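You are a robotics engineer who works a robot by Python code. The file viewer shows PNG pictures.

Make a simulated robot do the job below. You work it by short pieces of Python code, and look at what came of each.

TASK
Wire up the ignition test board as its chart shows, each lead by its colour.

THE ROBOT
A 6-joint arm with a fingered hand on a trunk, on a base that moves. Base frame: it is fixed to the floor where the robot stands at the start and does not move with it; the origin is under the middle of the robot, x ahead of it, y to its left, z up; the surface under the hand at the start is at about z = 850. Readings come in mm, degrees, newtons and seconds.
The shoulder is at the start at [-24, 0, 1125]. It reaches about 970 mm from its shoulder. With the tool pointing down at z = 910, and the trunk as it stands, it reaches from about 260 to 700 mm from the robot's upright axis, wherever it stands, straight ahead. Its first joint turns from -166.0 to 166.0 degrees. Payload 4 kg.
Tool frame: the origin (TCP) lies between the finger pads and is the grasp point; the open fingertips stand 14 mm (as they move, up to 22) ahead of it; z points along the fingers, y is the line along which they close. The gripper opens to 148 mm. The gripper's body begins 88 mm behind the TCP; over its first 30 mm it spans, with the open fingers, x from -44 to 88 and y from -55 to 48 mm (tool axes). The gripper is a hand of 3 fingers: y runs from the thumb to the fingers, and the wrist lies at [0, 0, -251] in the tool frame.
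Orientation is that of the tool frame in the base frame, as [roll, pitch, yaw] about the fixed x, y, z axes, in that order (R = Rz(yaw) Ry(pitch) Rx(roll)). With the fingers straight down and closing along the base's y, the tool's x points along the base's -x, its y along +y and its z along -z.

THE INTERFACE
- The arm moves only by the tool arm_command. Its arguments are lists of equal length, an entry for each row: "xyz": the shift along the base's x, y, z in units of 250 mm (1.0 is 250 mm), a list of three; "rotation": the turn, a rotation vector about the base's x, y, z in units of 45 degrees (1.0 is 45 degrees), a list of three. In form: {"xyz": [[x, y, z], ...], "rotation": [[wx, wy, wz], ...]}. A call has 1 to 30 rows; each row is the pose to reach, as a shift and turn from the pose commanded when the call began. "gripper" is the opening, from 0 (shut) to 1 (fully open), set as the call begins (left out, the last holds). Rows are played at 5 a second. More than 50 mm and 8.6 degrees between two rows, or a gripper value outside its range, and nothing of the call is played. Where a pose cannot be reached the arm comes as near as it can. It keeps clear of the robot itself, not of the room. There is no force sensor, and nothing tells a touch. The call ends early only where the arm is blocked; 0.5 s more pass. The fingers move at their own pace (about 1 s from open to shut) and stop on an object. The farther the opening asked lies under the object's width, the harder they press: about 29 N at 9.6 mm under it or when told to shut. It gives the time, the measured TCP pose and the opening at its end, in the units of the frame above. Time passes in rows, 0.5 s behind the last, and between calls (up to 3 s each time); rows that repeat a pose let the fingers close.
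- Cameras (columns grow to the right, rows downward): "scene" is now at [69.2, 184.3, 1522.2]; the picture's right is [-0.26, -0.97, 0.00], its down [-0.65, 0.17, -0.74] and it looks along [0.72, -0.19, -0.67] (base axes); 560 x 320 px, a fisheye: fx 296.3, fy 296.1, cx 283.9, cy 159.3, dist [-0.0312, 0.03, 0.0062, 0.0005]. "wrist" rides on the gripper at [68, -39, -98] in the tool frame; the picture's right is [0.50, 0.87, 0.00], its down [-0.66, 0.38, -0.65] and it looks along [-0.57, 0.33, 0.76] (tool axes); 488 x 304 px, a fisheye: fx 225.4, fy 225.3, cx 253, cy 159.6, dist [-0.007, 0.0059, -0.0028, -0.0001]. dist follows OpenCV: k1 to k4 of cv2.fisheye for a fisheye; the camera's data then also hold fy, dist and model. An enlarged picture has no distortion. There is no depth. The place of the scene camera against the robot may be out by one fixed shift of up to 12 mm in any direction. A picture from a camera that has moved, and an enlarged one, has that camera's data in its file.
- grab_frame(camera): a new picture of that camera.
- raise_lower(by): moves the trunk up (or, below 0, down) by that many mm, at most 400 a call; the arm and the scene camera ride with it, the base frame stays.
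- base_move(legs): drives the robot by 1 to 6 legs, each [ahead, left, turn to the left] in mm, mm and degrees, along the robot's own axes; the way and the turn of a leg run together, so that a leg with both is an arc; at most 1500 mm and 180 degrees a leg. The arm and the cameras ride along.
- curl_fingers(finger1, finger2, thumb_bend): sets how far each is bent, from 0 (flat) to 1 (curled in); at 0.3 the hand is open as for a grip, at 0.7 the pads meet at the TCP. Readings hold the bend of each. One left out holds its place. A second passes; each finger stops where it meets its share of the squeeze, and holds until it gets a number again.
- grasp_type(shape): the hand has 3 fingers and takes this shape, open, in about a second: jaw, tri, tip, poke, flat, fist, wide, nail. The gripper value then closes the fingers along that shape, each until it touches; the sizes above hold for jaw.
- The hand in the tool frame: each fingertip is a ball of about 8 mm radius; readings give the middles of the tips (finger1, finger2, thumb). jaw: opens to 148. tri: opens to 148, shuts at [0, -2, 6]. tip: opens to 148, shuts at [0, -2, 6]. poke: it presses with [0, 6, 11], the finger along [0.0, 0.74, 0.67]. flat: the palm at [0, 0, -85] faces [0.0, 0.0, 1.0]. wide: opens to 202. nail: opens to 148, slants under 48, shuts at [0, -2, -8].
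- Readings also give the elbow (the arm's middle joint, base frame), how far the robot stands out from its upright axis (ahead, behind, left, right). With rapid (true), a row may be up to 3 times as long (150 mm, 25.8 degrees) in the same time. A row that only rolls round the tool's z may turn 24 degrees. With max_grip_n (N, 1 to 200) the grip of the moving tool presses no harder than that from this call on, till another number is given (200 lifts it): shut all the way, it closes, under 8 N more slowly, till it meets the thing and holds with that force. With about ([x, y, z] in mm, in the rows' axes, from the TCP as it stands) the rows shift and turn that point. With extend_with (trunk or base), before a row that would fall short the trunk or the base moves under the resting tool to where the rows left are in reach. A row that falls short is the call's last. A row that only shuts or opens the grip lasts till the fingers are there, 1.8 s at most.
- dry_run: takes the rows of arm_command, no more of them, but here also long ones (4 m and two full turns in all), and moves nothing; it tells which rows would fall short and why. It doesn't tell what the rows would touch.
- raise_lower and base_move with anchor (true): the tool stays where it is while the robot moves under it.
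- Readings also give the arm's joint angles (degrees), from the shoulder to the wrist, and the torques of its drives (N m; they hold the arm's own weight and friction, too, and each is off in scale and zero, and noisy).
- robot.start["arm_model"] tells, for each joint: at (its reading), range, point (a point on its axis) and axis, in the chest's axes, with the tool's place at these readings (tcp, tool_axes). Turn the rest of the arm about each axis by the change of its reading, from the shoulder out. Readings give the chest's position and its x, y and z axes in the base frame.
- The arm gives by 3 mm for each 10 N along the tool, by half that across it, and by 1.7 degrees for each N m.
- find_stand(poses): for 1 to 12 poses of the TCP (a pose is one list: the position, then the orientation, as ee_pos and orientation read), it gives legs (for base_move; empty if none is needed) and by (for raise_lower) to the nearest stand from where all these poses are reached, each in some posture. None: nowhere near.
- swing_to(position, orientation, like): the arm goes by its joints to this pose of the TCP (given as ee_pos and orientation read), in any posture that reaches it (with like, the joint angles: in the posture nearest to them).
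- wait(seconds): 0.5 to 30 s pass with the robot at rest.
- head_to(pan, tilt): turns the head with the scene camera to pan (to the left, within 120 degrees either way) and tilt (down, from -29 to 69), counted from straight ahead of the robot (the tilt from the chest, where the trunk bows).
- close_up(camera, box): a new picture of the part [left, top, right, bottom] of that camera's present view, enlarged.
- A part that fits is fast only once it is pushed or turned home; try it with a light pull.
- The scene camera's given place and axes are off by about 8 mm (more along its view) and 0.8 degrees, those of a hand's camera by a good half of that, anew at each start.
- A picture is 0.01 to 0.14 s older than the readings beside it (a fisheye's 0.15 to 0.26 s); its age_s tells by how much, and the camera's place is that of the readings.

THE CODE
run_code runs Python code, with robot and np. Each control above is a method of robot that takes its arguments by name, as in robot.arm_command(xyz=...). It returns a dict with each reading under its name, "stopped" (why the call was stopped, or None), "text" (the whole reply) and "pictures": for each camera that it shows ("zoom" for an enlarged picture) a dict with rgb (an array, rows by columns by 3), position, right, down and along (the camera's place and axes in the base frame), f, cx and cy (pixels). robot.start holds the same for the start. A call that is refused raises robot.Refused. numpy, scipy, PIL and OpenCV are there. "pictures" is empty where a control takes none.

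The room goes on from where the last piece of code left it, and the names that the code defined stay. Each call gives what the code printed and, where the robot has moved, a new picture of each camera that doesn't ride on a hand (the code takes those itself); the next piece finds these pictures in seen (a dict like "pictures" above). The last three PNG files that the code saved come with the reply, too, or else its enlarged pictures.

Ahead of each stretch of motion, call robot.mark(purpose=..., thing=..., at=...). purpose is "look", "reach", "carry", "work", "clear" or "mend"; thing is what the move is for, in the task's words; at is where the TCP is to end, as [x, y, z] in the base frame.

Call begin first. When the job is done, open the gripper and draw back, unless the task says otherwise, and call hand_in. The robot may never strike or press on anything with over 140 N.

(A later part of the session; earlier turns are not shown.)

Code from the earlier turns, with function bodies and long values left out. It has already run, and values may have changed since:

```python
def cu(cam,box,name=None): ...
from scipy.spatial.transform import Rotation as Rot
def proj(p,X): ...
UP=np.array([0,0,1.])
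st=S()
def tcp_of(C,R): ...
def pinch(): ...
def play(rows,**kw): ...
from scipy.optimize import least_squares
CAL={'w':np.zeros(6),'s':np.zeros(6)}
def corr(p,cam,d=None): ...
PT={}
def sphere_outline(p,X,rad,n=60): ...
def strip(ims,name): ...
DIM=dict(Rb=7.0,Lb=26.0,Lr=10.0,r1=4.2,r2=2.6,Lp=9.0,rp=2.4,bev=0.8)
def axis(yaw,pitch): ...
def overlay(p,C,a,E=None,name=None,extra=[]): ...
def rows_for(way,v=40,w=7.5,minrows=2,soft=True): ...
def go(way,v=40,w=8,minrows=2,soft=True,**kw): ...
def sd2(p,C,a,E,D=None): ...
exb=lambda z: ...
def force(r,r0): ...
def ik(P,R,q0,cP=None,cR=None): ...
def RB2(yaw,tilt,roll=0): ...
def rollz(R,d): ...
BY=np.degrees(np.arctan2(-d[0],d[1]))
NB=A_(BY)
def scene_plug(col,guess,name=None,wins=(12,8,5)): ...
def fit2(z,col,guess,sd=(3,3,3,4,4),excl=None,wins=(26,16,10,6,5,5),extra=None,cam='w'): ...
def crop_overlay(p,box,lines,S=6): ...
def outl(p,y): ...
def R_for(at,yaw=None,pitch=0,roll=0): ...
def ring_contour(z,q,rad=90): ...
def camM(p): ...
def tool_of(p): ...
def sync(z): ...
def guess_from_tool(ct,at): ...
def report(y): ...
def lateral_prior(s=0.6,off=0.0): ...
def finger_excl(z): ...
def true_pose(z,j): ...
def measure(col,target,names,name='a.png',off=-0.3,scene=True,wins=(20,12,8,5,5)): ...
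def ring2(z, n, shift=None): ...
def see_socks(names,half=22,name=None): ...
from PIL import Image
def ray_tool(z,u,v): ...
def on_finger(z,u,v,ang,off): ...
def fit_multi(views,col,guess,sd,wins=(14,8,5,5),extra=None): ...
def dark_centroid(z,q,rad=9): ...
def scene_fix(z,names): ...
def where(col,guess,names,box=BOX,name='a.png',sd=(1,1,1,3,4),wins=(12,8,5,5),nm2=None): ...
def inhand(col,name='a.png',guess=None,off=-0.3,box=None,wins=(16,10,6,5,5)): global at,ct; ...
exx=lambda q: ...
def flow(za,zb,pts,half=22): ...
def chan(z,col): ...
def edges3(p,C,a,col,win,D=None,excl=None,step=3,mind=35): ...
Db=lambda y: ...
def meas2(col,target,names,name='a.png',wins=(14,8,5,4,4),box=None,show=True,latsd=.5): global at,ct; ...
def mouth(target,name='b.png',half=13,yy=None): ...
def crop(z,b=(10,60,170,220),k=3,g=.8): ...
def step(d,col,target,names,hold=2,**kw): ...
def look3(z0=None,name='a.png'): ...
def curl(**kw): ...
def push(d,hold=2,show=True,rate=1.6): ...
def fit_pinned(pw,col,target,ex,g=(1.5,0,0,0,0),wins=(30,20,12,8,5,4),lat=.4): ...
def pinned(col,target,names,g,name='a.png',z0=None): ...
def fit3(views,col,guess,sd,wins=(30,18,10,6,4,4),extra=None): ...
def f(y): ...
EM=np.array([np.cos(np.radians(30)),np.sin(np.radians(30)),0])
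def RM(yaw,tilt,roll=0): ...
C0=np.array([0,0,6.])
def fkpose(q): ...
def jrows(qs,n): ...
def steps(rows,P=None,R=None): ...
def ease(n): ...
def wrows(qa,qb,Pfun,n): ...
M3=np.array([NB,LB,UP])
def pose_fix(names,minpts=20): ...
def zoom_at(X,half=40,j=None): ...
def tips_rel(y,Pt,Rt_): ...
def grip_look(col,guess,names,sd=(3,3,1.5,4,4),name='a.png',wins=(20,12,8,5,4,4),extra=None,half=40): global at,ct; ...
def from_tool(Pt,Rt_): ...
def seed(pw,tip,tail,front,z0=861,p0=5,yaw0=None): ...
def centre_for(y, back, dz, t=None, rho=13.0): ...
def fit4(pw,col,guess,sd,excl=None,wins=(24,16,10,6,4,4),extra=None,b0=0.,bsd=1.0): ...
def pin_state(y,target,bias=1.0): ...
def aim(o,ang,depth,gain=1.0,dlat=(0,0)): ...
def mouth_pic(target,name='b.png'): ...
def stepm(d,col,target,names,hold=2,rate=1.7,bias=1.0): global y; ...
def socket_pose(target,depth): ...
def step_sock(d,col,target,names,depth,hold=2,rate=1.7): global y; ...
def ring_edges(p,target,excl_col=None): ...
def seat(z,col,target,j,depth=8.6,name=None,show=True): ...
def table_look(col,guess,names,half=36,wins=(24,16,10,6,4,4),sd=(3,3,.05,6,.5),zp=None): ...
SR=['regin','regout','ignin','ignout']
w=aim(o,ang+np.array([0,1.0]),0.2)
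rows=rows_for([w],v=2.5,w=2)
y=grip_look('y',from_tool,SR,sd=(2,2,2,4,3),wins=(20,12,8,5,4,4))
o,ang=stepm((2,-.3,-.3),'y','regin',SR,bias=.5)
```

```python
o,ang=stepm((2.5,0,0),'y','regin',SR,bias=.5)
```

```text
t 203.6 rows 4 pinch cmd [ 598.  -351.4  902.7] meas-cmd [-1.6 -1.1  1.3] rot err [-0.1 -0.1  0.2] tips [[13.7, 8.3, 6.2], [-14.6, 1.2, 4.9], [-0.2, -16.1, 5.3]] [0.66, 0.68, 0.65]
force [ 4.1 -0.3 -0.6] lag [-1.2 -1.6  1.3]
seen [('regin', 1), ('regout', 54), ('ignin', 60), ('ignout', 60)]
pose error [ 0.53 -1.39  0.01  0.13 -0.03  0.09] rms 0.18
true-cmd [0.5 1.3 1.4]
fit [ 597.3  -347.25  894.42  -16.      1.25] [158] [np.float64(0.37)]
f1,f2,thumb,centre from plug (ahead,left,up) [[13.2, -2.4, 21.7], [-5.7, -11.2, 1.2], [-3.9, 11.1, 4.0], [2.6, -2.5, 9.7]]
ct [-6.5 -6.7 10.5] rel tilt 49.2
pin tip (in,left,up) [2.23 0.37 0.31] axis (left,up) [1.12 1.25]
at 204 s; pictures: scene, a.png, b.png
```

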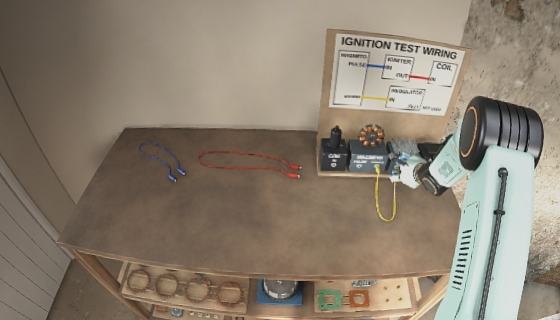

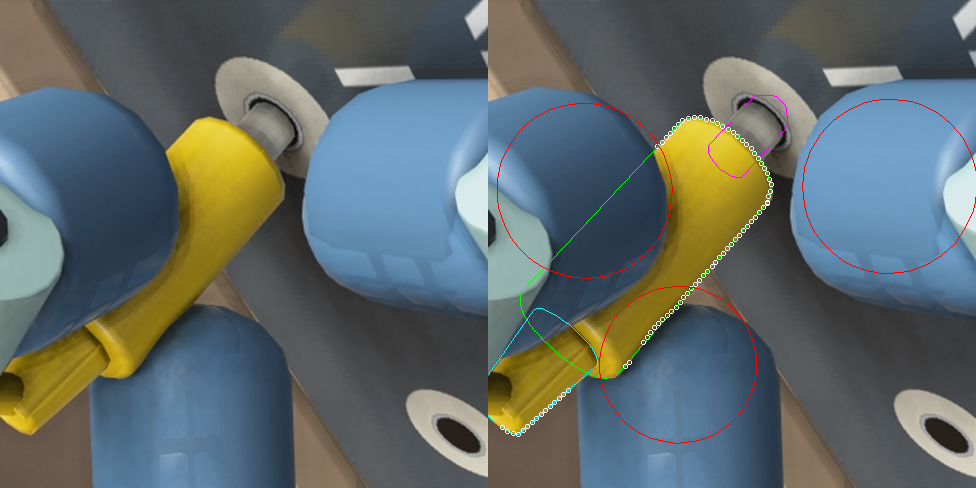

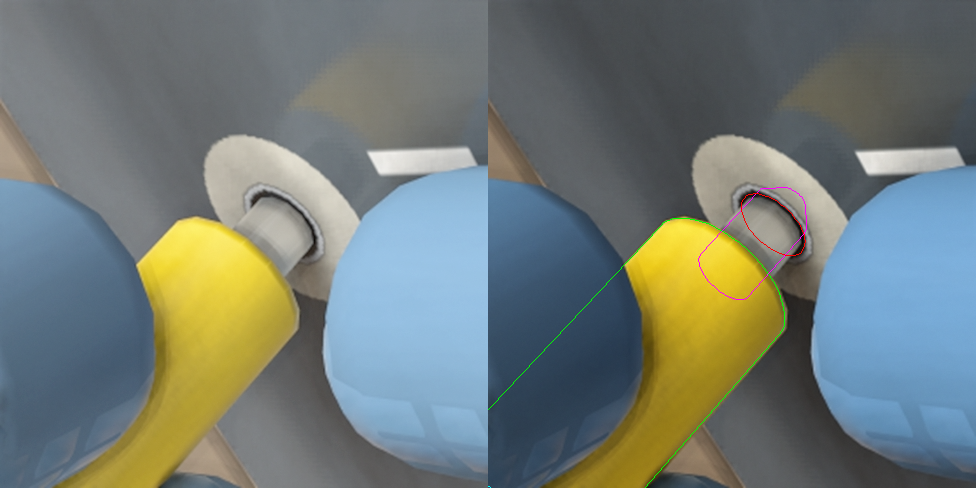

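```python
o,ang=stepm((3,0,0),'y','regin',SR,bias=.5)
```

```text
t 204.9 rows 4 pinch cmd [ 600.9 -352.3  902.7] meas-cmd [1.4 0.3 1.3] rot err [-0.2 -0.3  0.3] tips [[12.0, 6.7, 5.4], [-4.2, 10.9, 6.8], [0.7, -10.2, 3.3]] [0.67, 0.69, 0.66]
force [ 4.7 -0.6 -2. ] lag [1.2 0.7 1.3]
seen [('regout', 39), ('ignin', 60), ('ignout', 60)]
pose error [ 1.82 -1.84 -0.9   0.07 -0.07  0.02] rms 0.24
true-cmd [0.9 1.6 2.8]
fit [ 597.84 -348.37  893.52  -13.16    4.51] [112] [np.float64(0.27)]
f1,f2,thumb,centre from plug (ahead,left,up) [[14.9, -1.5, 22.0], [7.7, -13.1, 12.4], [0.8, 7.6, 10.3], [5.9, -1.6, 11.6]]
ct [-10.   -7.6   9.8] rel tilt 46.3
pin tip (in,left,up) [2.96 0.52 0.63] axis (left,up) [3.96 4.51]
at 205 s; pictures: scene, a.png, b.png
```

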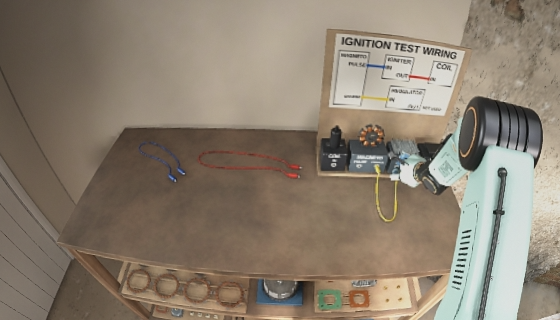

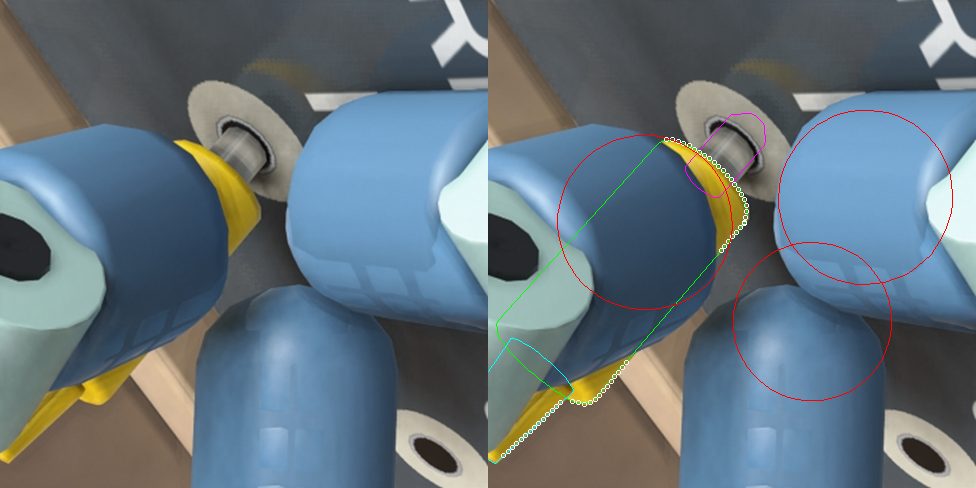

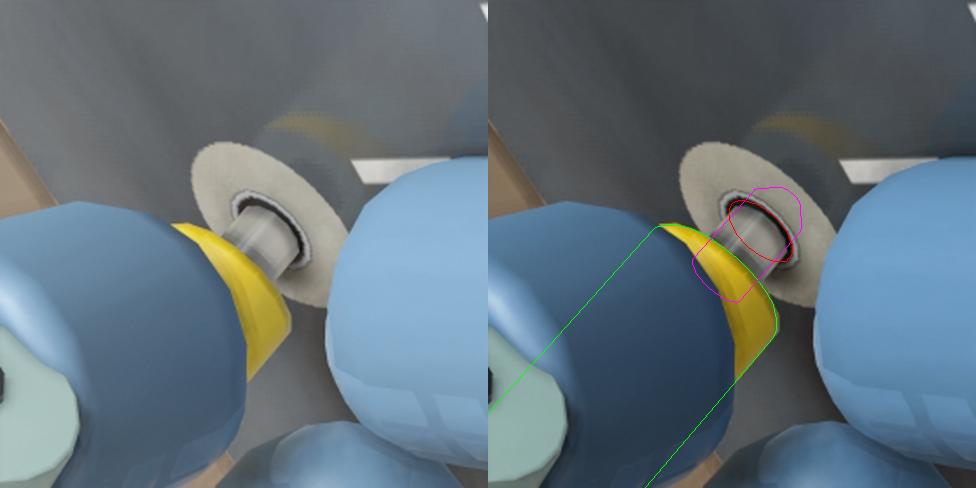

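```python
a=axis(*y[3:5]); l=np.cross(UP,a); l/=np.linalg.norm(l); F=np.c_[a,l,np.cross(a,l)]
for nm,t in [('f2 .655',(-14.8,8.6,6)),('th .655',(0,-17,6)),('f2 .694',(-7.9,4.6,6)),('th .694',(0,-9.1,6)),('f1',(13,7.6,6))]:
    print(nm,((st.Pt+st.Rt@np.array(t)-y[:3])@F).round(1), 'rel socket',(M3@(st.Pt+st.Rt@np.array(t)-PT['regin'])).round(1))
print(st.r['bend'],st.r['joint angles'])
y=grip_look('y',socket_pose('regin',3),SR,sd=(2,1,1,4,4),wins=(24,16,10,6,4,4),half=60); pin_state(y,'regin',0)
```

```text
f2 .655 [ -0.  -16.4   5.4] rel socket [-18.1 -17.2   4.7]
th .655 [ 0.  13.2  5.5] rel socket [-20.1  12.3   4.8]
f2 .694 [ 2.7 -9.5  8.3] rel socket [-16.1 -10.1   7.8]
th .694 [2.8 6.3 8.4] rel socket [-17.1   5.7   7.9]
f1 [16.3 -1.7 22.5] rel socket [-4.2 -1.5 23. ]
[0.67, 0.69, 0.66] [35.2, 43.8, 0.0, 97.4, -50.0, -25.8, 96.6]
seen [('regout', 39), ('ignin', 60), ('ignout', 60)]
pose error [ 1.82 -1.84 -0.9   0.07 -0.07  0.02] rms 0.24
true-cmd [0.9 1.6 2.8]
fit [ 597.7  -348.02  893.98  -15.43    0.74] [71] [np.float64(0.19)]
f1,f2,thumb,centre from plug (ahead,left,up) [[13.7, -1.2, 22.5], [7.6, -13.2, 12.4], [0.1, 7.3, 9.8], [5.4, -1.7, 11.5]]
ct [-9.7 -7.7  9.3] rel tilt 50.0
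pin tip (in,left,up) [2.57 0.17 0.05] axis (left,up) [1.69 0.74]
at 205 s; pictures: a.png
```

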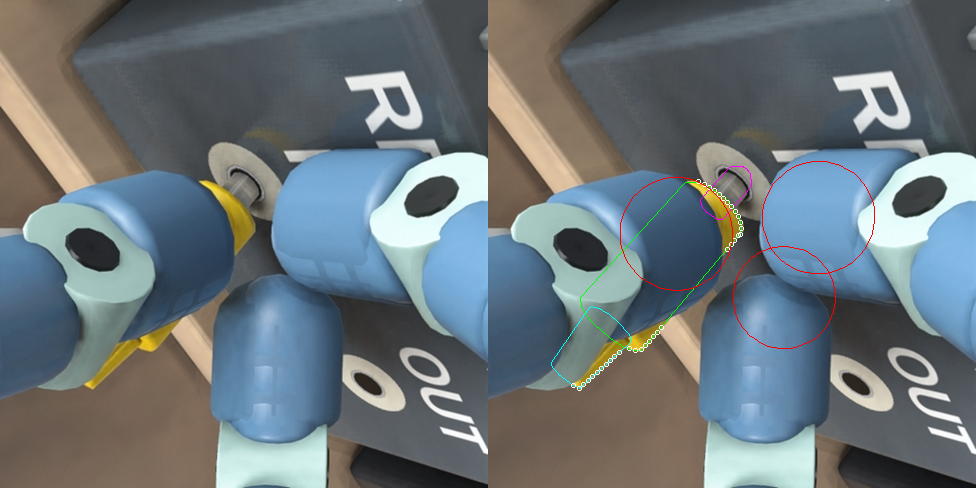

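```python
robot.mark(purpose='work',thing='yellow lead plug into REGULATOR IN',at=list(map(float,st.P+M3.T@np.array([-25.5,1.8,-6.8]))))
curl(finger1=.655,finger2=.655,thumb_bend=.655)
c=pinch()
way=[(c+M3.T@np.array([-12,1.8,-1.5]),st.R),(c+M3.T@np.array([-25.5,1.8,-6.8]),st.R)]
r=play(rows_for(way,8,8)+[(tcp_of(*way[-1]),st.R)]); rF=st.r
y=grip_look('y',socket_pose('regin',2.7),SR,sd=(2,1,1,4,4),wins=(24,16,10,6,4,4),half=55); pin_state(y,'regin',0)
```

```text
206.2 [[12.0, 6.7, 5.4], [-14.7, 9.4, 6.2], [-0.9, -17.4, 5.2]] [0.67, 0.65, 0.65] force [ 7.9 -1.  -3.3]
t 207.9 rows 8 pinch cmd [ 577.1 -343.1  895.9] meas-cmd [ 0.8 -1.8  1.2] rot err [-0.2 -0.2  0.1] tips [[14.5, 9.0, 5.5], [-14.7, 9.4, 6.2], [-0.9, -17.4, 5.2]] [0.65, 0.65, 0.65]
seen [('ignin', 57), ('ignout', 0)]
pose error [ 1.24 -0.54 -0.08  0.06  0.07 -0.07] rms 0.19
true-cmd [2.6 0.7 1.4]
fit [ 598.07 -350.23  891.27  -10.4     7.99] [137] [np.float64(0.24)]
f1,f2,thumb,centre from plug (ahead,left,up) [[-6.0, 2.5, 20.6], [-24.7, -11.6, 3.1], [-25.0, 18.6, 2.8], [-18.2, 3.6, 8.7]]
ct [ 5.3  6.1 24.8] rel tilt 42.5
pin tip (in,left,up) [3.23 0.03 0.06] axis (left,up) [6.72 7.99]
at 208 s; pictures: scene, a.png
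```

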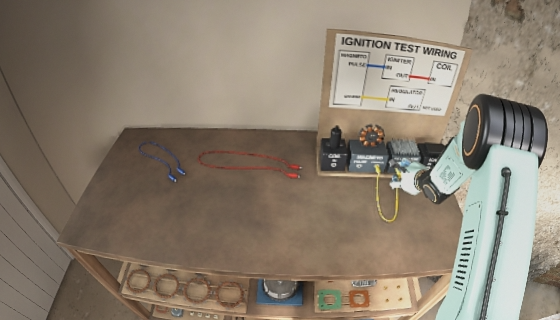

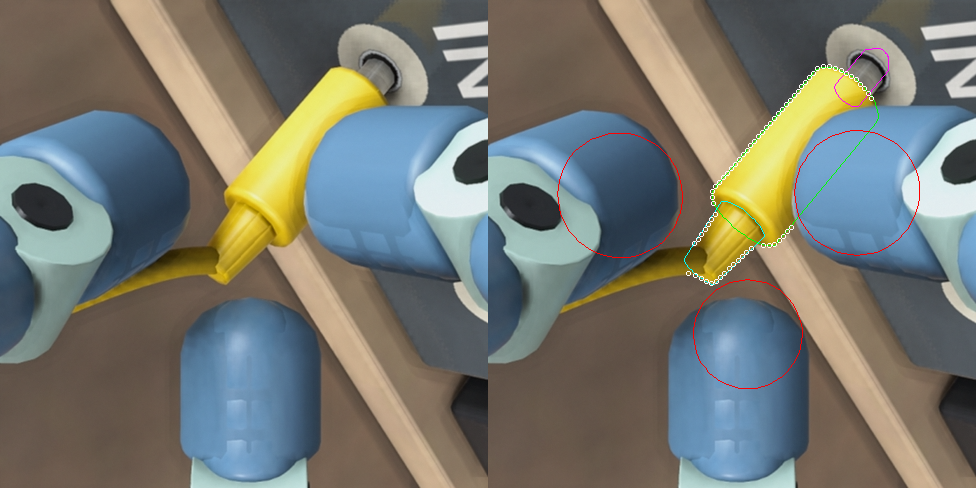

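```python
y=grip_look('y',y,SR,sd=(2,1,1,4,4),wins=(16,10,6,4,4),half=55); pin_state(y,'regin',0)
print(st.r['time']); 
zR=st.R[:,2]; print('tilt',np.degrees(np.arcsin(-zR[2])), 'RM check',[ (t,np.degrees(Rot.from_matrix(RM(BY,t)@st.R.T).magnitude()).round(1)) for t in (46,48,50,52,54,58)])
print(EM)
```

```text
seen [('ignin', 57), ('ignout', 0)]
pose error [ 1.25 -0.56 -0.09  0.06  0.07 -0.07] rms 0.19
true-cmd [2.6 0.7 1.4]
fit [ 598.16 -350.35  891.1    -9.93    8.72] [138] [np.float64(0.25)]
f1,f2,thumb,centre from plug (ahead,left,up) [[-5.8, 2.7, 20.8], [-24.9, -11.3, 3.7], [-24.9, 18.9, 3.2], [-18.1, 3.9, 9.1]]
ct [ 5.2  6.2 25. ] rel tilt 41.7
pin tip (in,left,up) [3.29 0.11 0.16] axis (left,up) [7.19 8.72]
207.9
tilt 39.59679968150953 RM check [(46, np.float64(5.6)), (48, np.float64(4.2)), (50, np.float64(3.5)), (52, np.float64(3.8)), (54, np.float64(5.0)), (58, np.float64(8.3))]
[0.9 0.5 0. ]
at 208 s; pictures: a.png
```

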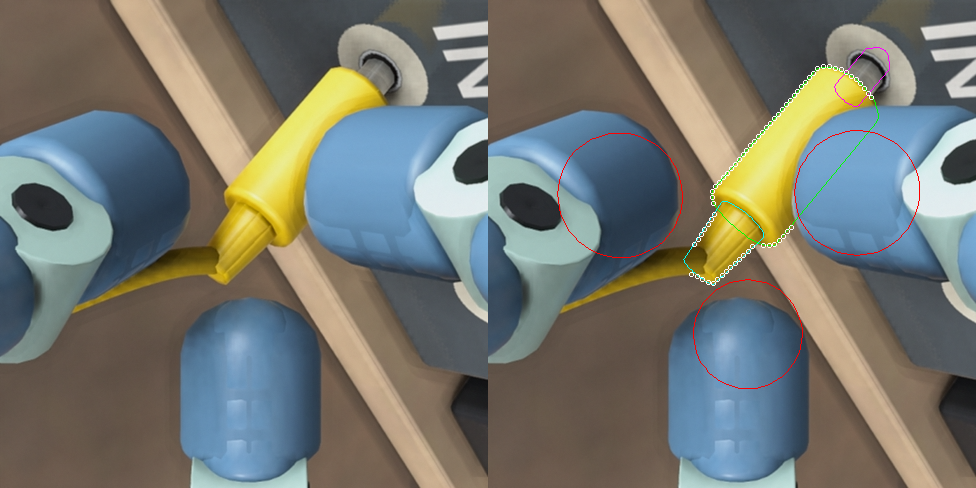

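```python
x,im=seat(st.z,'y','regin',st.j,depth=3.2,name='a.png')
z=robot.close_up(camera='scene',box=[372,152,420,192])['pictures']['zoom']; Image.fromarray(z['rgb']).save('b.png')
```

```text
regin depth,left,up,yaw,pitch,bias [ 2.99  0.01 -0.01  5.56  6.18 -0.43] ring pts 56
at 208 s; pictures: a.png, b.png
```

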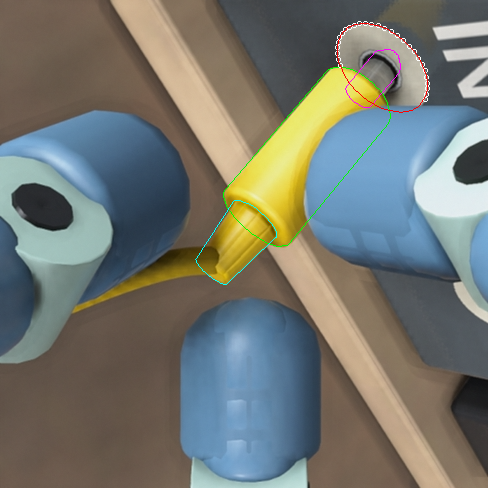

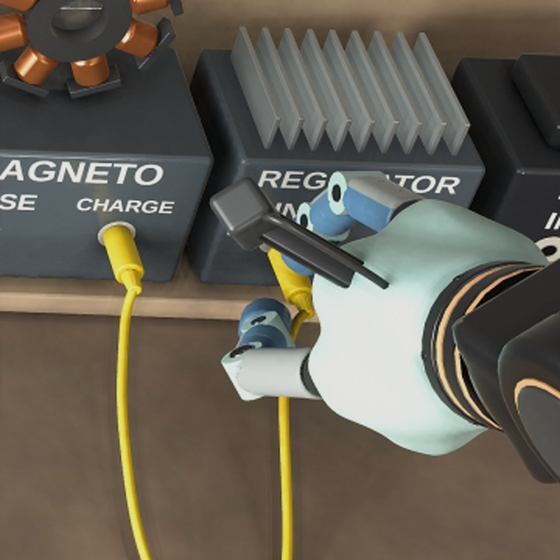

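```python
PAIR=np.array([-3.95,-2.25,6.])
def tip_pose(target,depth,yaw,pit):
    a=axis(BY+yaw,pit); return np.r_[PT[target]+a*(depth-21.6),BY+yaw,pit]
def pair_to(y,back,left,up,R,off):
    a=axis(*y[3:5]); l=np.cross(UP,a); l/=np.linalg.norm(l); X=y[:3]-back*a+left*l+up*np.cross(a,l)
    return X-R@PAIR+R@C0-M3.T@np.array(off,float)
y=tip_pose('regin',3.1,6,7); R=RM(BY+2,58); c=pair_to(y,21.5,-.2,-1.0,R,(2.5,.9,1.4)); print(c,pinch(),M3@(c-pinch()))
r=play(rows_for([(c,R)],8,4)+[(tcp_of(c,R),R)]); rF=st.r
y=grip_look('y',y,SR,sd=(2,1,1,4,4),wins=(16,10,6,4,4),half=55); pin_state(y,'regin',0)
```

```text
[ 576.8 -346.5  890.8] [ 577.1 -343.1  895.9] [ 0.7 -3.3 -5.1]
t 209.0 rows 4 pinch cmd [ 576.8 -346.5  890.8] meas-cmd [-0.2 -1.1  1. ] rot err [ 0.1 -0.1  0. ] tips [[14.5, 9.0, 5.5], [-14.7, 9.4, 6.2], [-0.9, -17.4, 5.2]] [0.65, 0.65, 0.65]
seen [('regin', 11), ('ignin', 47)]
pose error [ 1.73  0.68 -0.01  0.01  0.09 -0.04] rms 0.19
true-cmd [1.7 0.9 1.5]
fit [ 597.7  -350.99  889.7    -7.23   11.98] [149] [np.float64(0.25)]
f1,f2,thumb,centre from plug (ahead,left,up) [[-7.2, 0.8, 19.3], [-25.9, -12.2, 1.1], [-23.7, 17.8, -0.0], [-18.5, 2.5, 6.6]]
ct [ 7.1  4.  24.1] rel tilt 45.5
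pin tip (in,left,up) [ 2.67  0.32 -0.03] axis (left,up) [ 9.89 11.98]
at 211 s; pictures: scene, a.png
```

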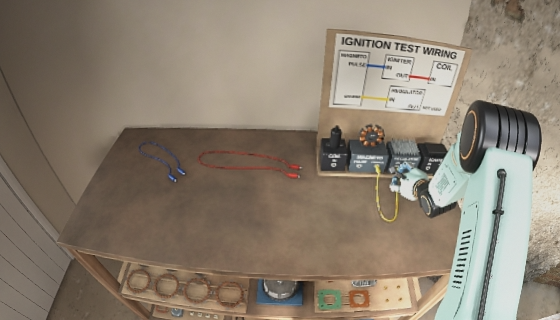

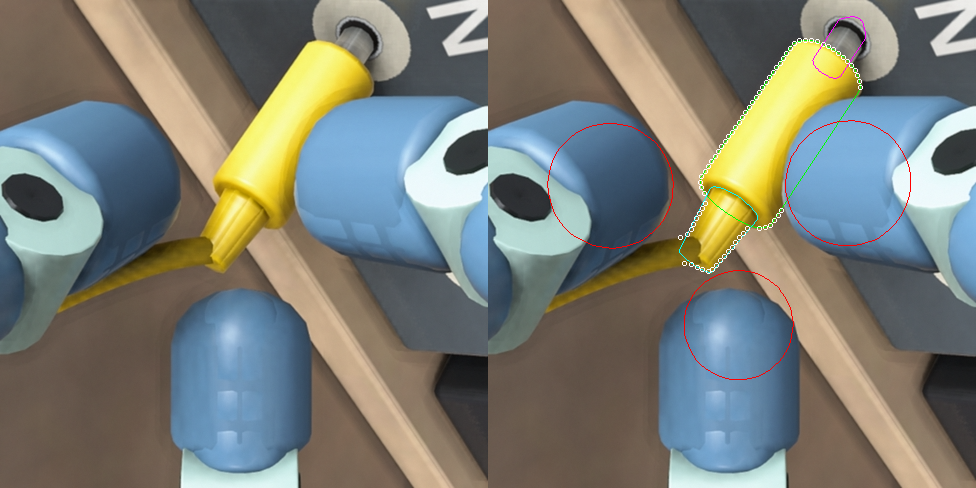

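```python
a=axis(*y[3:5]); l=np.cross(UP,a); l/=np.linalg.norm(l); u_=np.cross(a,l)
c=pinch()+1.5*a-2.2*l-4.4*u_
r=play([(tcp_of((c+pinch())/2,st.R),st.R),(tcp_of(c,st.R),st.R)]); rF=st.r
curl(finger2=.694,thumb_bend=.694)
y=grip_look('y',y,SR,sd=(2,1.5,1.5,4,4),wins=(20,14,10,6,4,4),half=55); pin_state(y,'regin',0)
```

```text
t 215.4 rows 2 pinch cmd [ 578.9 -348.9  886.8] meas-cmd [-0.2 -0.2 -1.2] rot err [ 0.3 -0.2  0.1] tips [[14.5, 9.0, 5.5], [-14.7, 9.4, 6.2], [-0.9, -17.4, 5.2]] [0.65, 0.65, 0.65]
216.8 [[14.8, 7.7, 6.1], [-7.2, 4.5, 5.2], [-0.4, -11.7, 7.6]] [0.65, 0.7, 0.69] force [0.4 1.6 0.5]
seen [('regin', 23), ('ignin', 39)]
pose error [ 1.56 -1.22 -0.68 -0.05  0.07  0.05] rms 0.31
true-cmd [1.8 0.2 1.6]
fit [ 597.82 -351.41  890.75   -5.09   11.57] [123] [np.float64(0.25)]
f1,f2,thumb,centre from plug (ahead,left,up) [[-5.9, -0.2, 13.2], [-21.9, -6.3, -0.9], [-18.7, 10.8, -4.7], [-17.4, 0.6, 1.2]]
ct [10.7  3.4 19.3] rel tilt 45.6
pin tip (in,left,up) [2.79 0.74 0.86] axis (left,up) [12.03 11.57]
at 217 s; pictures: scene, a.png
```

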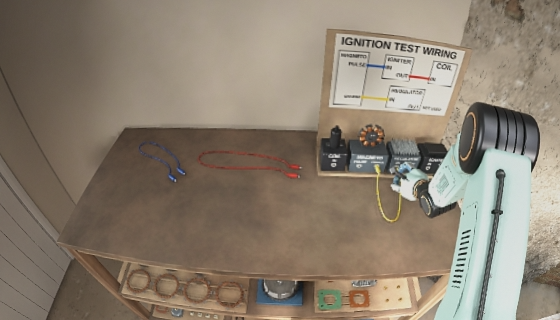

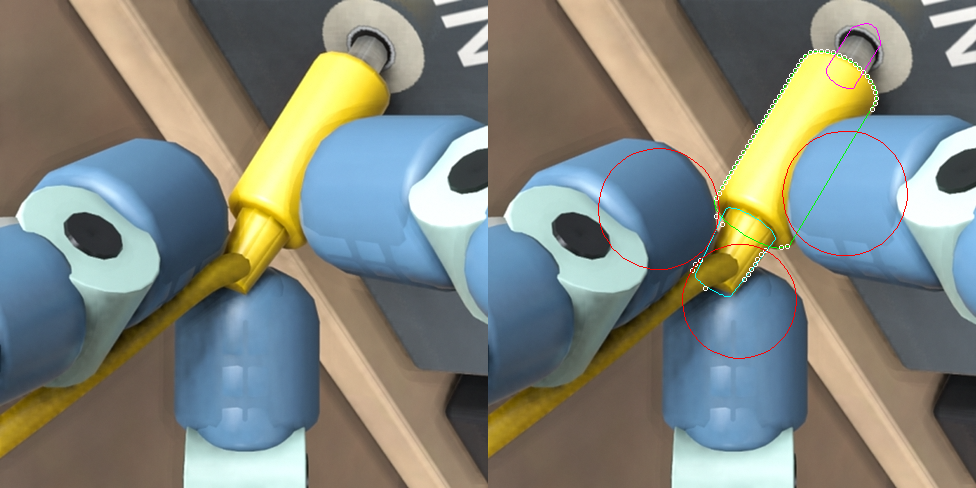

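```python
a=axis(*y[3:5]); l=np.cross(UP,a); l/=np.linalg.norm(l); u_=np.cross(a,l); c0=pinch()
ds=[(1.5,0,0),(2.8,.7,.5),(3.5,2.4,2),(4.2,4.2,3.5),(4.2,4.2,3.5),(4.2,4.2,3.5)]
r=play([(tcp_of(c0+d[0]*a+d[1]*l+d[2]*u_,st.R),st.R) for d in ds]); print('force',force(r,rF))
y=grip_look('y',tip_pose('regin',3,6,6),SR,sd=(2,1.5,1.5,4,4),wins=(24,16,10,6,4,4),half=55); pin_state(y,'regin',0)
x,im=seat(st.z,'y','regin',st.j,depth=3.2,name='b.png')
```

```text
t 218.5 rows 6 pinch cmd [ 582.7 -345.1  891.1] meas-cmd [-0.8 -1.6 -0.4] rot err [ 0.1 -0.2 -0.2] tips [[14.8, 7.7, 6.1], [-10.0, 6.3, 6.6], [0.7, -11.2, 5.6]] [0.65, 0.68, 0.69]
force [-2.6  1.5  3. ]
seen [('regin', 16), ('regout', 28), ('ignin', 47)]
pose error [ 0.2  -2.23 -0.92  0.05  0.02 -0.  ] rms 0.22
true-cmd [2.6 1.1 1.4]
fit [ 597.54 -349.37  893.78  -11.64    1.04] [106] [np.float64(0.27)]
f1,f2,thumb,centre from plug (ahead,left,up) [[-3.6, 2.3, 12.9], [-15.9, -8.1, -6.1], [-15.2, 12.4, -5.0], [-12.8, 2.1, -1.1]]
ct [ 6.2  5.1 16.2] rel tilt 57.0
pin tip (in,left,up) [ 2.73  0.26 -0.04] axis (left,up) [5.48 1.04]
regin depth,left,up,yaw,pitch,bias [ 2.35  0.    0.    4.84  0.09 -0.12] ring pts 48
at 218 s; pictures: scene, a.png, b.png
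```

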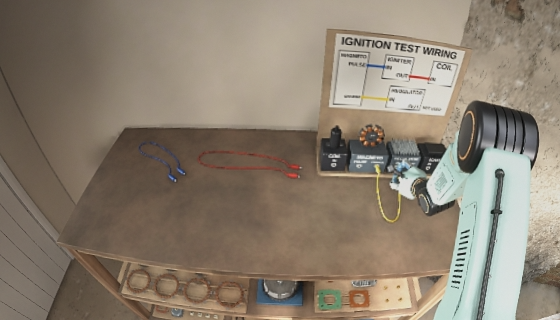

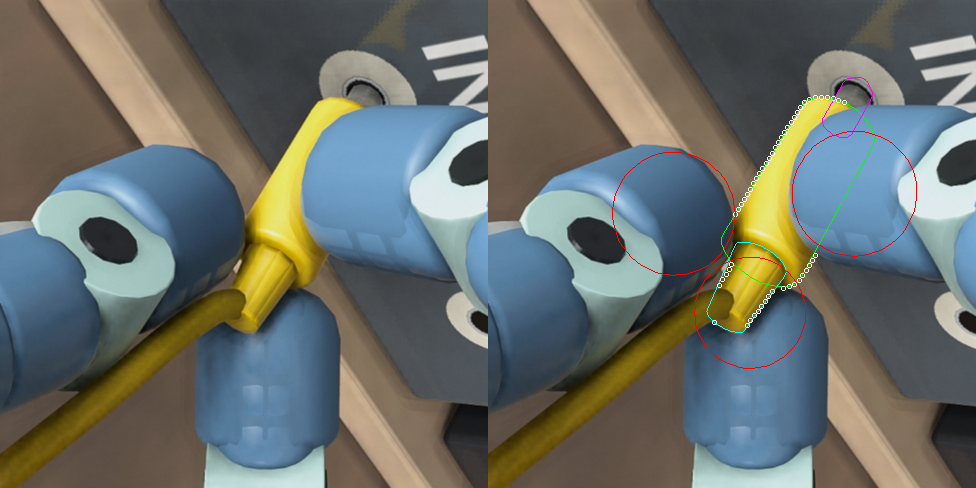

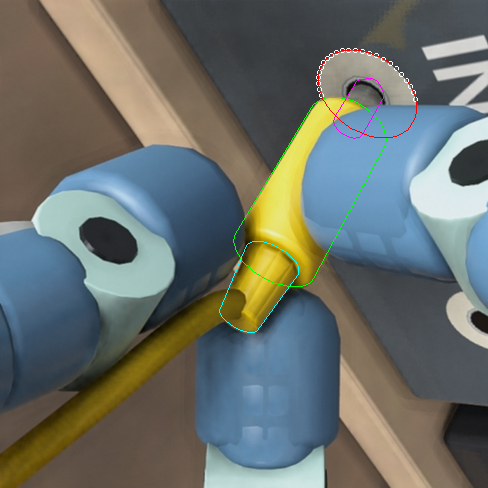

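```python
o,ang=step_sock((4.5,1.2,.3),'y','regin',SR,4)
x,im=seat(st.z,'y','regin',st.j,depth=o[0],name='c.png')
```

```text
t 220.0 rows 5 pinch cmd [ 587.3 -345.2  891.4] meas-cmd [-1.   0.  -0.9] rot err [ 0.2 -0.3 -0.1] tips [[16.3, 8.1, 6.2], [-10.4, -5.5, 7.0], [-0.2, -11.0, 7.6]] [0.65, 0.7, 0.7]
force [0.6 1.  0.8] lag [-1.  -0.3 -0.9]
seen [('regout', 60), ('ignin', 60)]
pose error [ 0.26 -2.01 -1.06 -0.06  0.16  0.13] rms 0.31
true-cmd [1.6 2.6 2.5]
fit [ 599.13 -348.13  895.17  -15.91   -2.53] [6] [np.float64(1.18)]
f1,f2,thumb,centre from plug (ahead,left,up) [[-1.4, 3.4, 14.1], [-15.2, 1.7, -12.5], [-11.9, 11.6, -7.4], [-10.4, 2.2, -1.7]]
ct [ 4.5  5.3 14.2] rel tilt 60.9
pin tip (in,left,up) [3.96 0.31 0.  ] axis (left,up) [ 1.21 -2.53]
regin depth,left,up,yaw,pitch,bias [ 8.92 -0.    0.    5.39 -2.64  0.01] ring pts 34
at 221 s; pictures: scene, a.png, b.png, c.png
```

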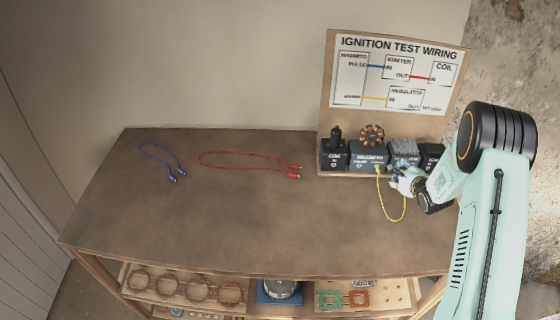

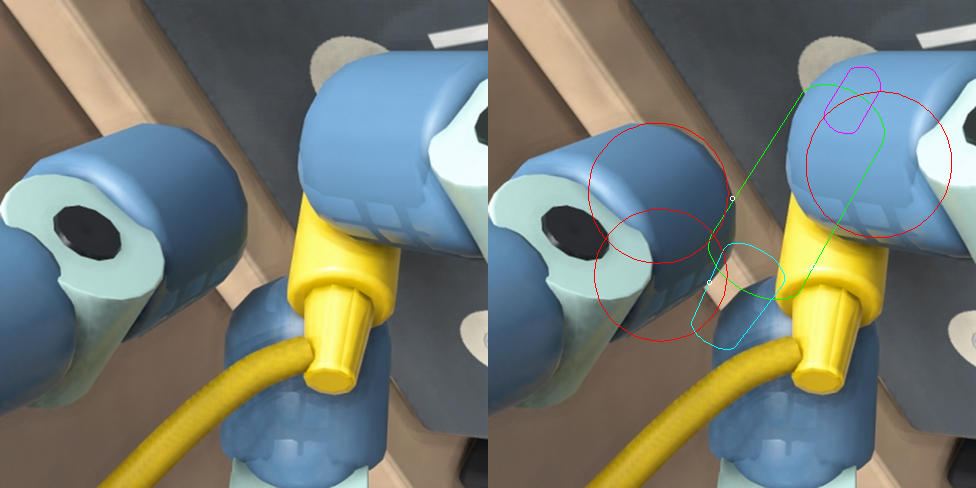

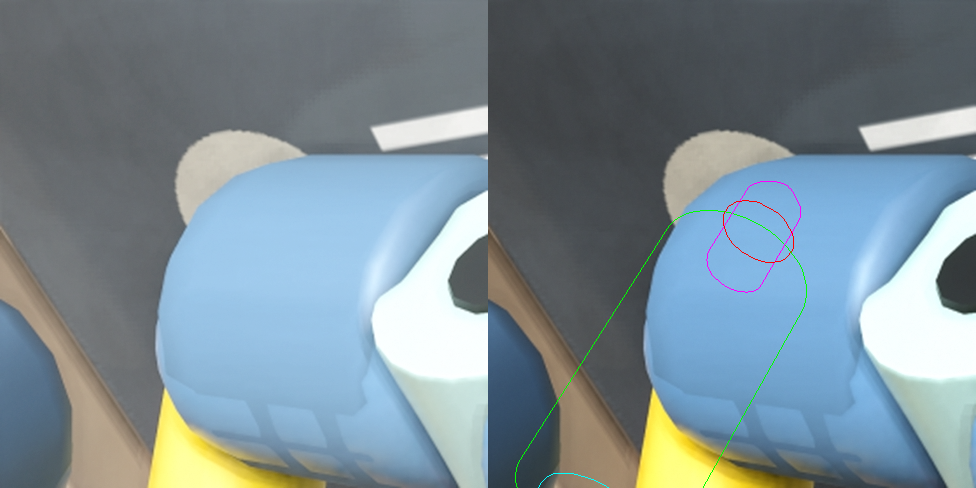

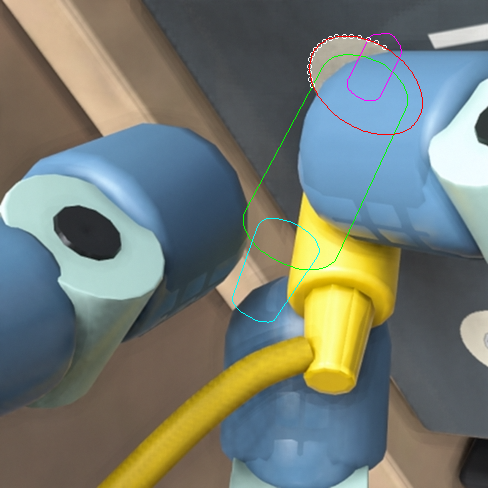

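```python
z=zoom_at(st.P+st.R@C0,60); pw=corr(z,'w',CAL['w']+st.j)
res=[]
for yaw,pit in [(10,-20),(20,-10),(15,-15),(5,-25)]:
    g=tip_pose('regin',2,yaw,pit)
    try:
        yy,Es=fit3([(pw,exb(z),.5,1)],'y',g,(3,3,3,10,10),wins=(30,20,12,8,5,4)); pin_state(yy,'regin',0); tips_rel(yy,st.Pt,st.Rt)
        res.append(overlay(pw,yy[:3],axis(*yy[3:]),np.vstack(list(Es[0].values())),None))
    except Exception as e: print(e)
strip(res[:2],'a.png'); strip(res[2:],'b.png')
zs=cu('scene',[380,155,425,195],'c.png')
```

```text
fit [ 596.38 -349.84  901.16   -7.72  -17.73] [43] [np.float64(0.17)]
pin tip (in,left,up) [0.56 0.77 0.37] axis (left,up) [  9.4  -17.73]
f1,f2,thumb,centre from plug (ahead,left,up) [[-0.3, 5.5, 8.4], [-6.8, 6.0, -20.9], [-3.6, 15.3, -14.7], [-5.0, 5.7, -9.2]]
fit [ 596.61 -348.93  901.89   -0.68  -12.2 ] [44] [np.float64(0.07)]
pin tip (in,left,up) [0.46 4.31 3.11] axis (left,up) [ 16.44 -12.2 ]
f1,f2,thumb,centre from plug (ahead,left,up) [[1.1, 4.3, 7.8], [-8.0, 6.6, -20.7], [-3.2, 15.2, -14.6], [-5.1, 5.7, -9.3]]
fit [ 596.58 -349.8   901.11   -5.9   -16.75] [43] [np.float64(0.09)]
pin tip (in,left,up) [0.73 1.53 0.67] axis (left,up) [ 11.22 -16.75]
f1,f2,thumb,centre from plug (ahead,left,up) [[-0.2, 5.4, 8.5], [-7.2, 6.3, -20.7], [-3.6, 15.5, -14.5], [-5.1, 5.9, -9.1]]
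fit [ 596.11 -350.38  900.73  -12.25  -21.14] [43] [np.float64(0.16)]
pin tip (in,left,up) [ 0.23 -1.48 -1.28] axis (left,up) [  4.87 -21.14]
f1,f2,thumb,centre from plug (ahead,left,up) [[-1.3, 6.3, 8.7], [-6.0, 5.5, -20.9], [-3.8, 15.2, -14.8], [-4.8, 5.7, -9.2]]
at 221 s; pictures: a.png, b.png, c.png
```

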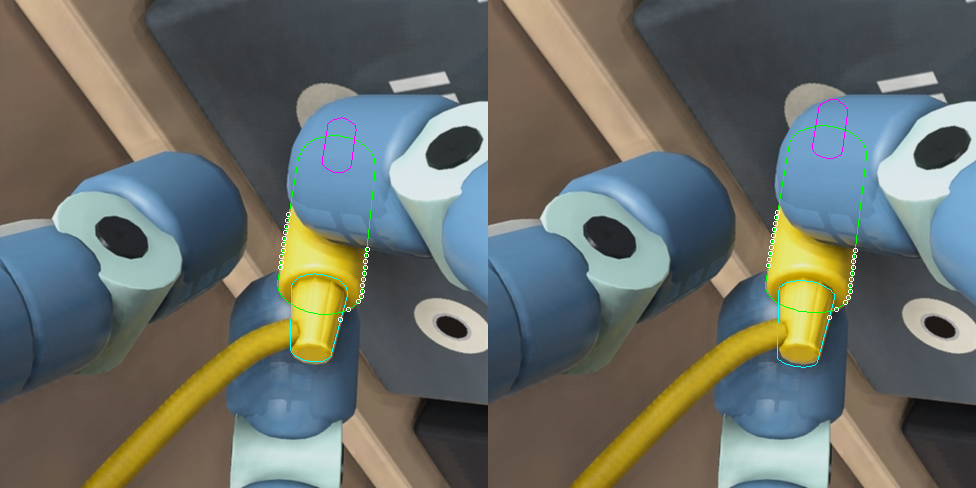

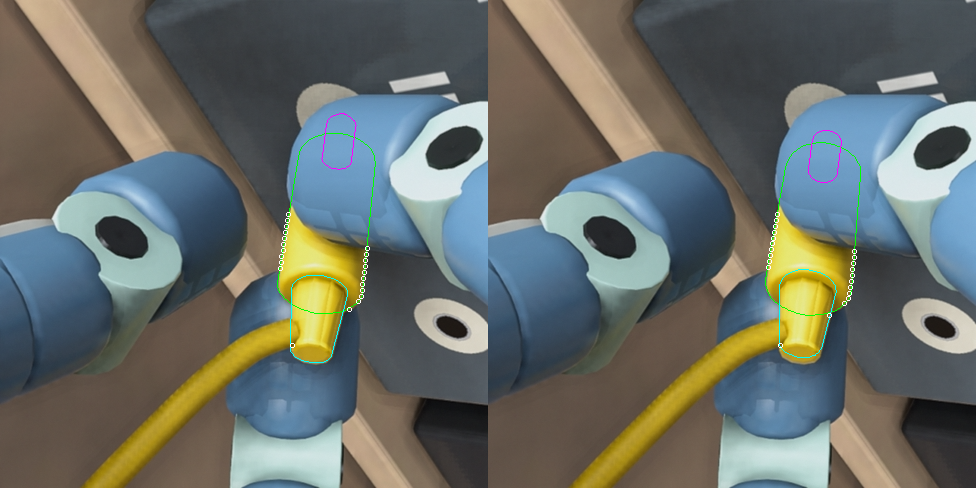

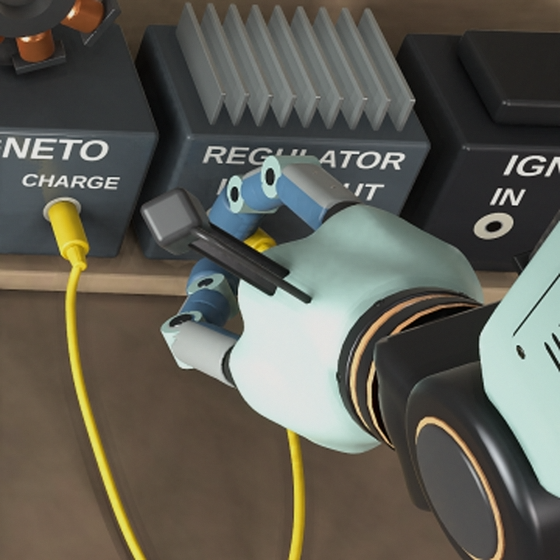

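```python
z=zoom_at(st.P+st.R@C0+np.array([0,-4,6]),40); pw=corr(z,'w',CAL['w']+st.j)
print(DIM)
Image.fromarray(z['rgb']).resize((976,976),Image.BICUBIC).save('a.png'); print(z['rgb'].shape)
```

```text
{'Rb': 6.08, 'Lb': 26.0, 'Lr': 10.05, 'r1': 4.0, 'r2': 2.8, 'Lp': 9.0, 'rp': 2.4, 'bev': np.float64(0.5176370708161887)}
(488, 488, 3)
at 221 s; pictures: a.png
```

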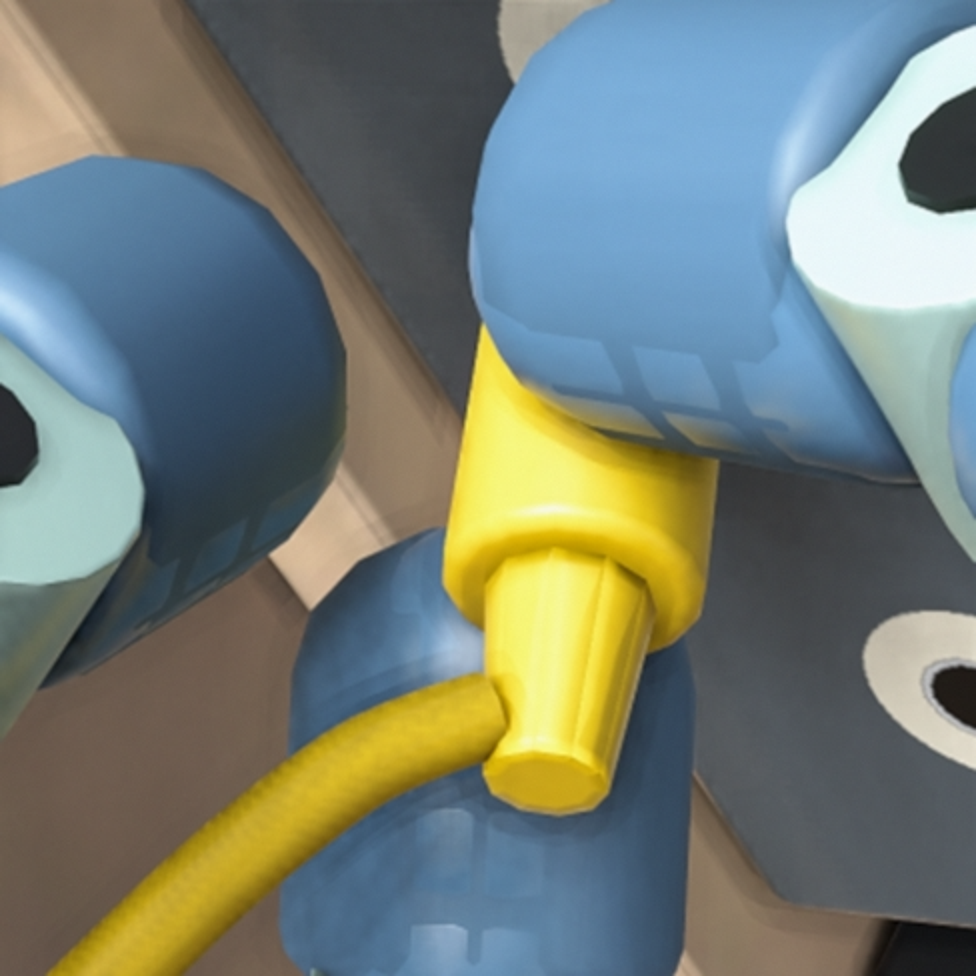

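```python
g=robot.grab_frame(camera='wrist'); print([k for k in g], g.get('fingertips'))
if 'fingertips' not in g:
    g=robot.wait(seconds=.5); st.r=g
print(g['time'],g['fingertips'],g['bend'],force(g,rF))
z=zoom_at(st.P+st.R@C0+np.array([0,-4,6]),40); pw=corr(z,'w',CAL['w']+st.j)
# manual landmarks (in 976-px picture)
lm_rel=np.array([547,783])/2-.25; lm_body=np.array([575,580])/2-.25
def res(x):
    a=axis(BY+x[3],x[4]); C=PT['regin']+M3.T@x[:3]-21.6*a
    e=[(proj(pw,C-23.05*a)-lm_rel)/1.5,(proj(pw,C-13*a)-lm_body)/4]
    E={'body':np.array([[478,340],[465,410],[452,480],[444,560],[716,480],[711,540],[703,610],[680,640]])/2-.25,'rel':np.array([[485,600],[486,660],[640,660],[615,755],[560,814],[492,793]])/2-.25}
    e.append(sd2(pw,C,a,E)/.8); e.append(x[1:3]/sdl)
    return np.concatenate(e)
for sdl in (.3,5):
    s=least_squares(res,[1,0,0,10,-15]); x=s.x; a=axis(BY+x[3],x[4]); yy=np.r_[PT['regin']+M3.T@x[:3]-21.6*a,BY+x[3],x[4]]; print(sdl,x,s.cost); tips_rel(yy,st.Pt,st.Rt)
    if sdl==.3: y=yy
strip([Image.fromarray(z['rgb']),overlay(pw,y[:3],axis(*y[3:]),None,None,extra=[(sphere_outline(pw,st.Pt+st.Rt@w_,8),'red') for w_ in np.array(st.r['fingertips'])])],'a.png')
```

```text
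['stopped', 'text', 'taken', 'pictures'] None
221.7 [[16.7, 3.6, 6.0], [-8.1, 9.2, 5.6], [0.1, -8.3, 5.9]] [0.65, 0.68, 0.69] [ 0.2  0.3 -1.2]
0.3 [  0.8   0.1   0.1   9.3 -17.8] 15.495352007870617
f1,f2,thumb,centre from plug (ahead,left,up) [[-0.7, 10.4, 6.9], [-7.6, -5.4, -11.8], [-5.4, 13.8, -12.7], [-5.2, 6.3, -9.1]]
5 [  0.7   1.    0.9  10.2 -17.1] 14.098107893236918
f1,f2,thumb,centre from plug (ahead,left,up) [[-0.3, 9.8, 6.6], [-7.6, -5.8, -12.2], [-5.1, 13.4, -13.0], [-5.0, 5.9, -9.4]]
at 222 s; pictures: scene, a.png
```

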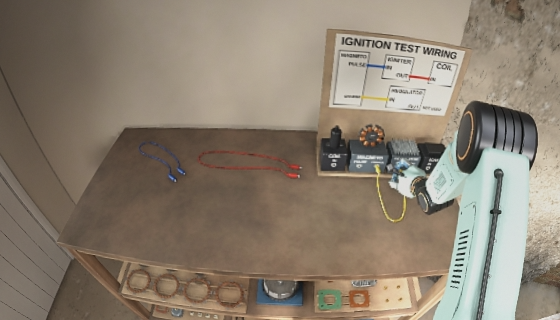

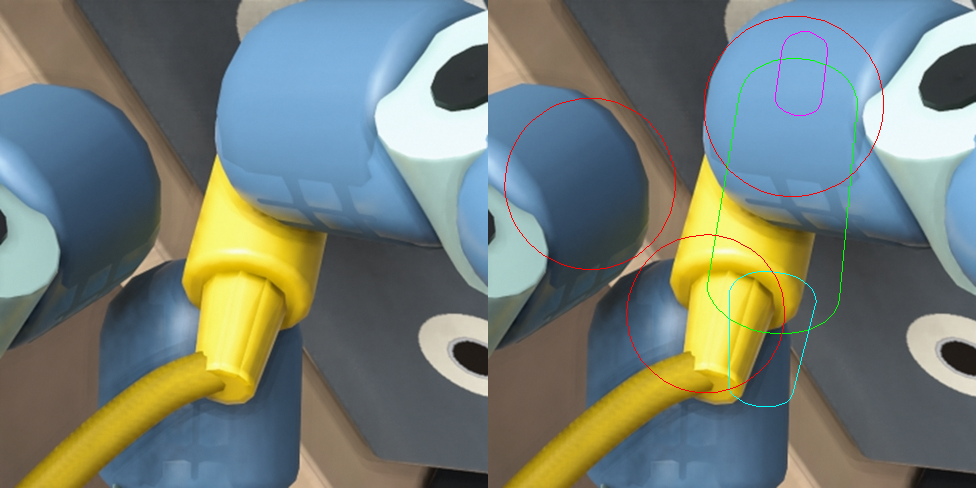

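```python
j=pose_fix(SR)
z2=zoom_at(st.P+st.R@C0+np.array([0,-4,6]),40); pw=corr(z2,'w',CAL['w']+j); st.Pt,st.Rt=true_pose(z2,j)
print(np.abs(z2['rgb'].astype(float)-z['rgb']).mean())
out=[]
for sdl in (.5,5):
    ex=lambda y:(M3@(y[:3]+21.6*axis(*y[3:])-PT['regin']))[1:]/sdl
    yy,Es=fit3([(pw,None,.5,1)],'y',tip_pose('regin',1.2,5,-13),(4,4,4,10,10),wins=(30,20,12,8,5,4),extra=ex); pin_state(yy,'regin',0); tips_rel(yy,st.Pt,st.Rt)
    out.append(overlay(pw,yy[:3],axis(*yy[3:]),np.vstack(list(Es[0].values())),None,extra=[(sphere_outline(pw,st.Pt+st.Rt@w_,8),'red') for w_ in np.array(st.r['fingertips'])]))
strip([Image.fromarray(z2['rgb'])]+out,'a.png')
```

```text
seen [('regout', 56), ('ignin', 60)]
pose error [ 1.86 -1.73 -0.47  0.05  0.04  0.09] rms 0.16
5.068879893397832
fit [ 596.14 -349.53  899.98  -10.11  -14.4 ] [149] [np.float64(0.29)]
pin tip (in,left,up) [0.71 0.18 0.39] axis (left,up) [  7.01 -14.4 ]
f1,f2,thumb,centre from plug (ahead,left,up) [[-0.3, 8.6, 7.7], [-7.5, -7.7, -10.4], [-6.2, 11.5, -11.6], [-5.5, 4.1, -7.9]]
fit [ 596.13 -349.41  900.1    -9.95  -14.23] [148] [np.float64(0.25)]
pin tip (in,left,up) [0.66 0.36 0.58] axis (left,up) [  7.17 -14.23]
f1,f2,thumb,centre from plug (ahead,left,up) [[-0.1, 8.4, 7.6], [-7.5, -7.8, -10.5], [-6.1, 11.4, -11.7], [-5.4, 4.0, -8.0]]
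at 222 s; pictures: a.png
```

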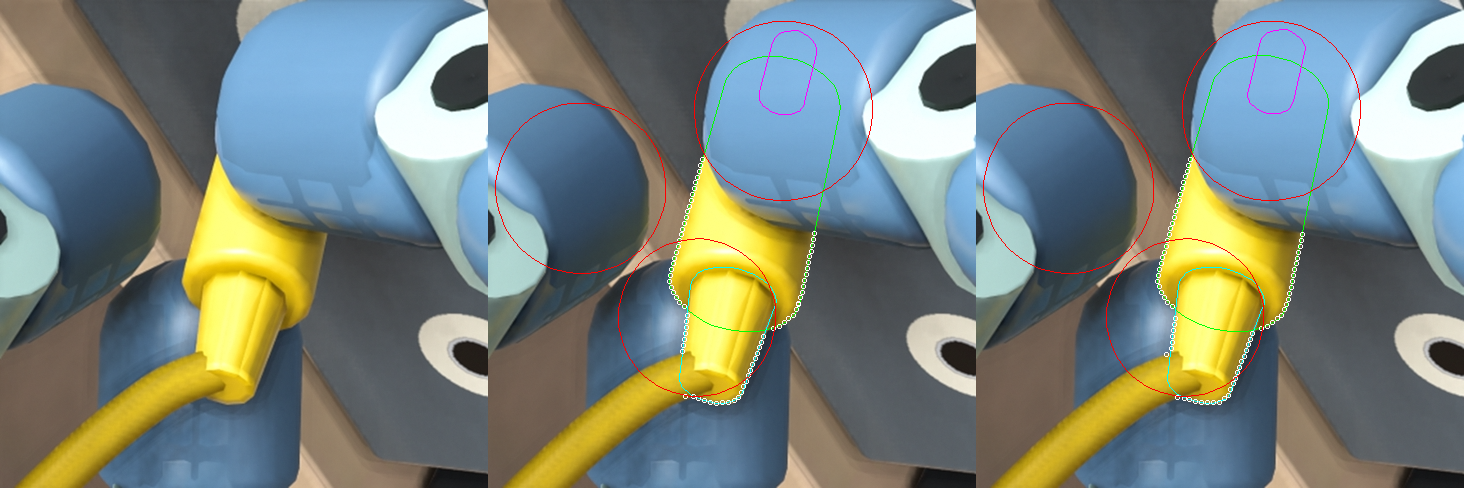

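```python
y=yy; st.pw=pw; st.z=z2; ct=st.Rt.T@(y[:3]-st.Pt); at=st.Rt.T@axis(*y[3:])
o=np.array([.7,.1,.2]); ang=np.array([6.,-11.])
w=aim(o,ang,1.3); print(w)
```

```text
(array([ 589.6, -343. ,  885.8]), array([[ 0.5, -0.1,  0.9],
       [ 0.4, -0.9, -0.3],
       [ 0.8,  0.5, -0.4]]))
at 222 s; pictures: none, as the robot has not moved
```

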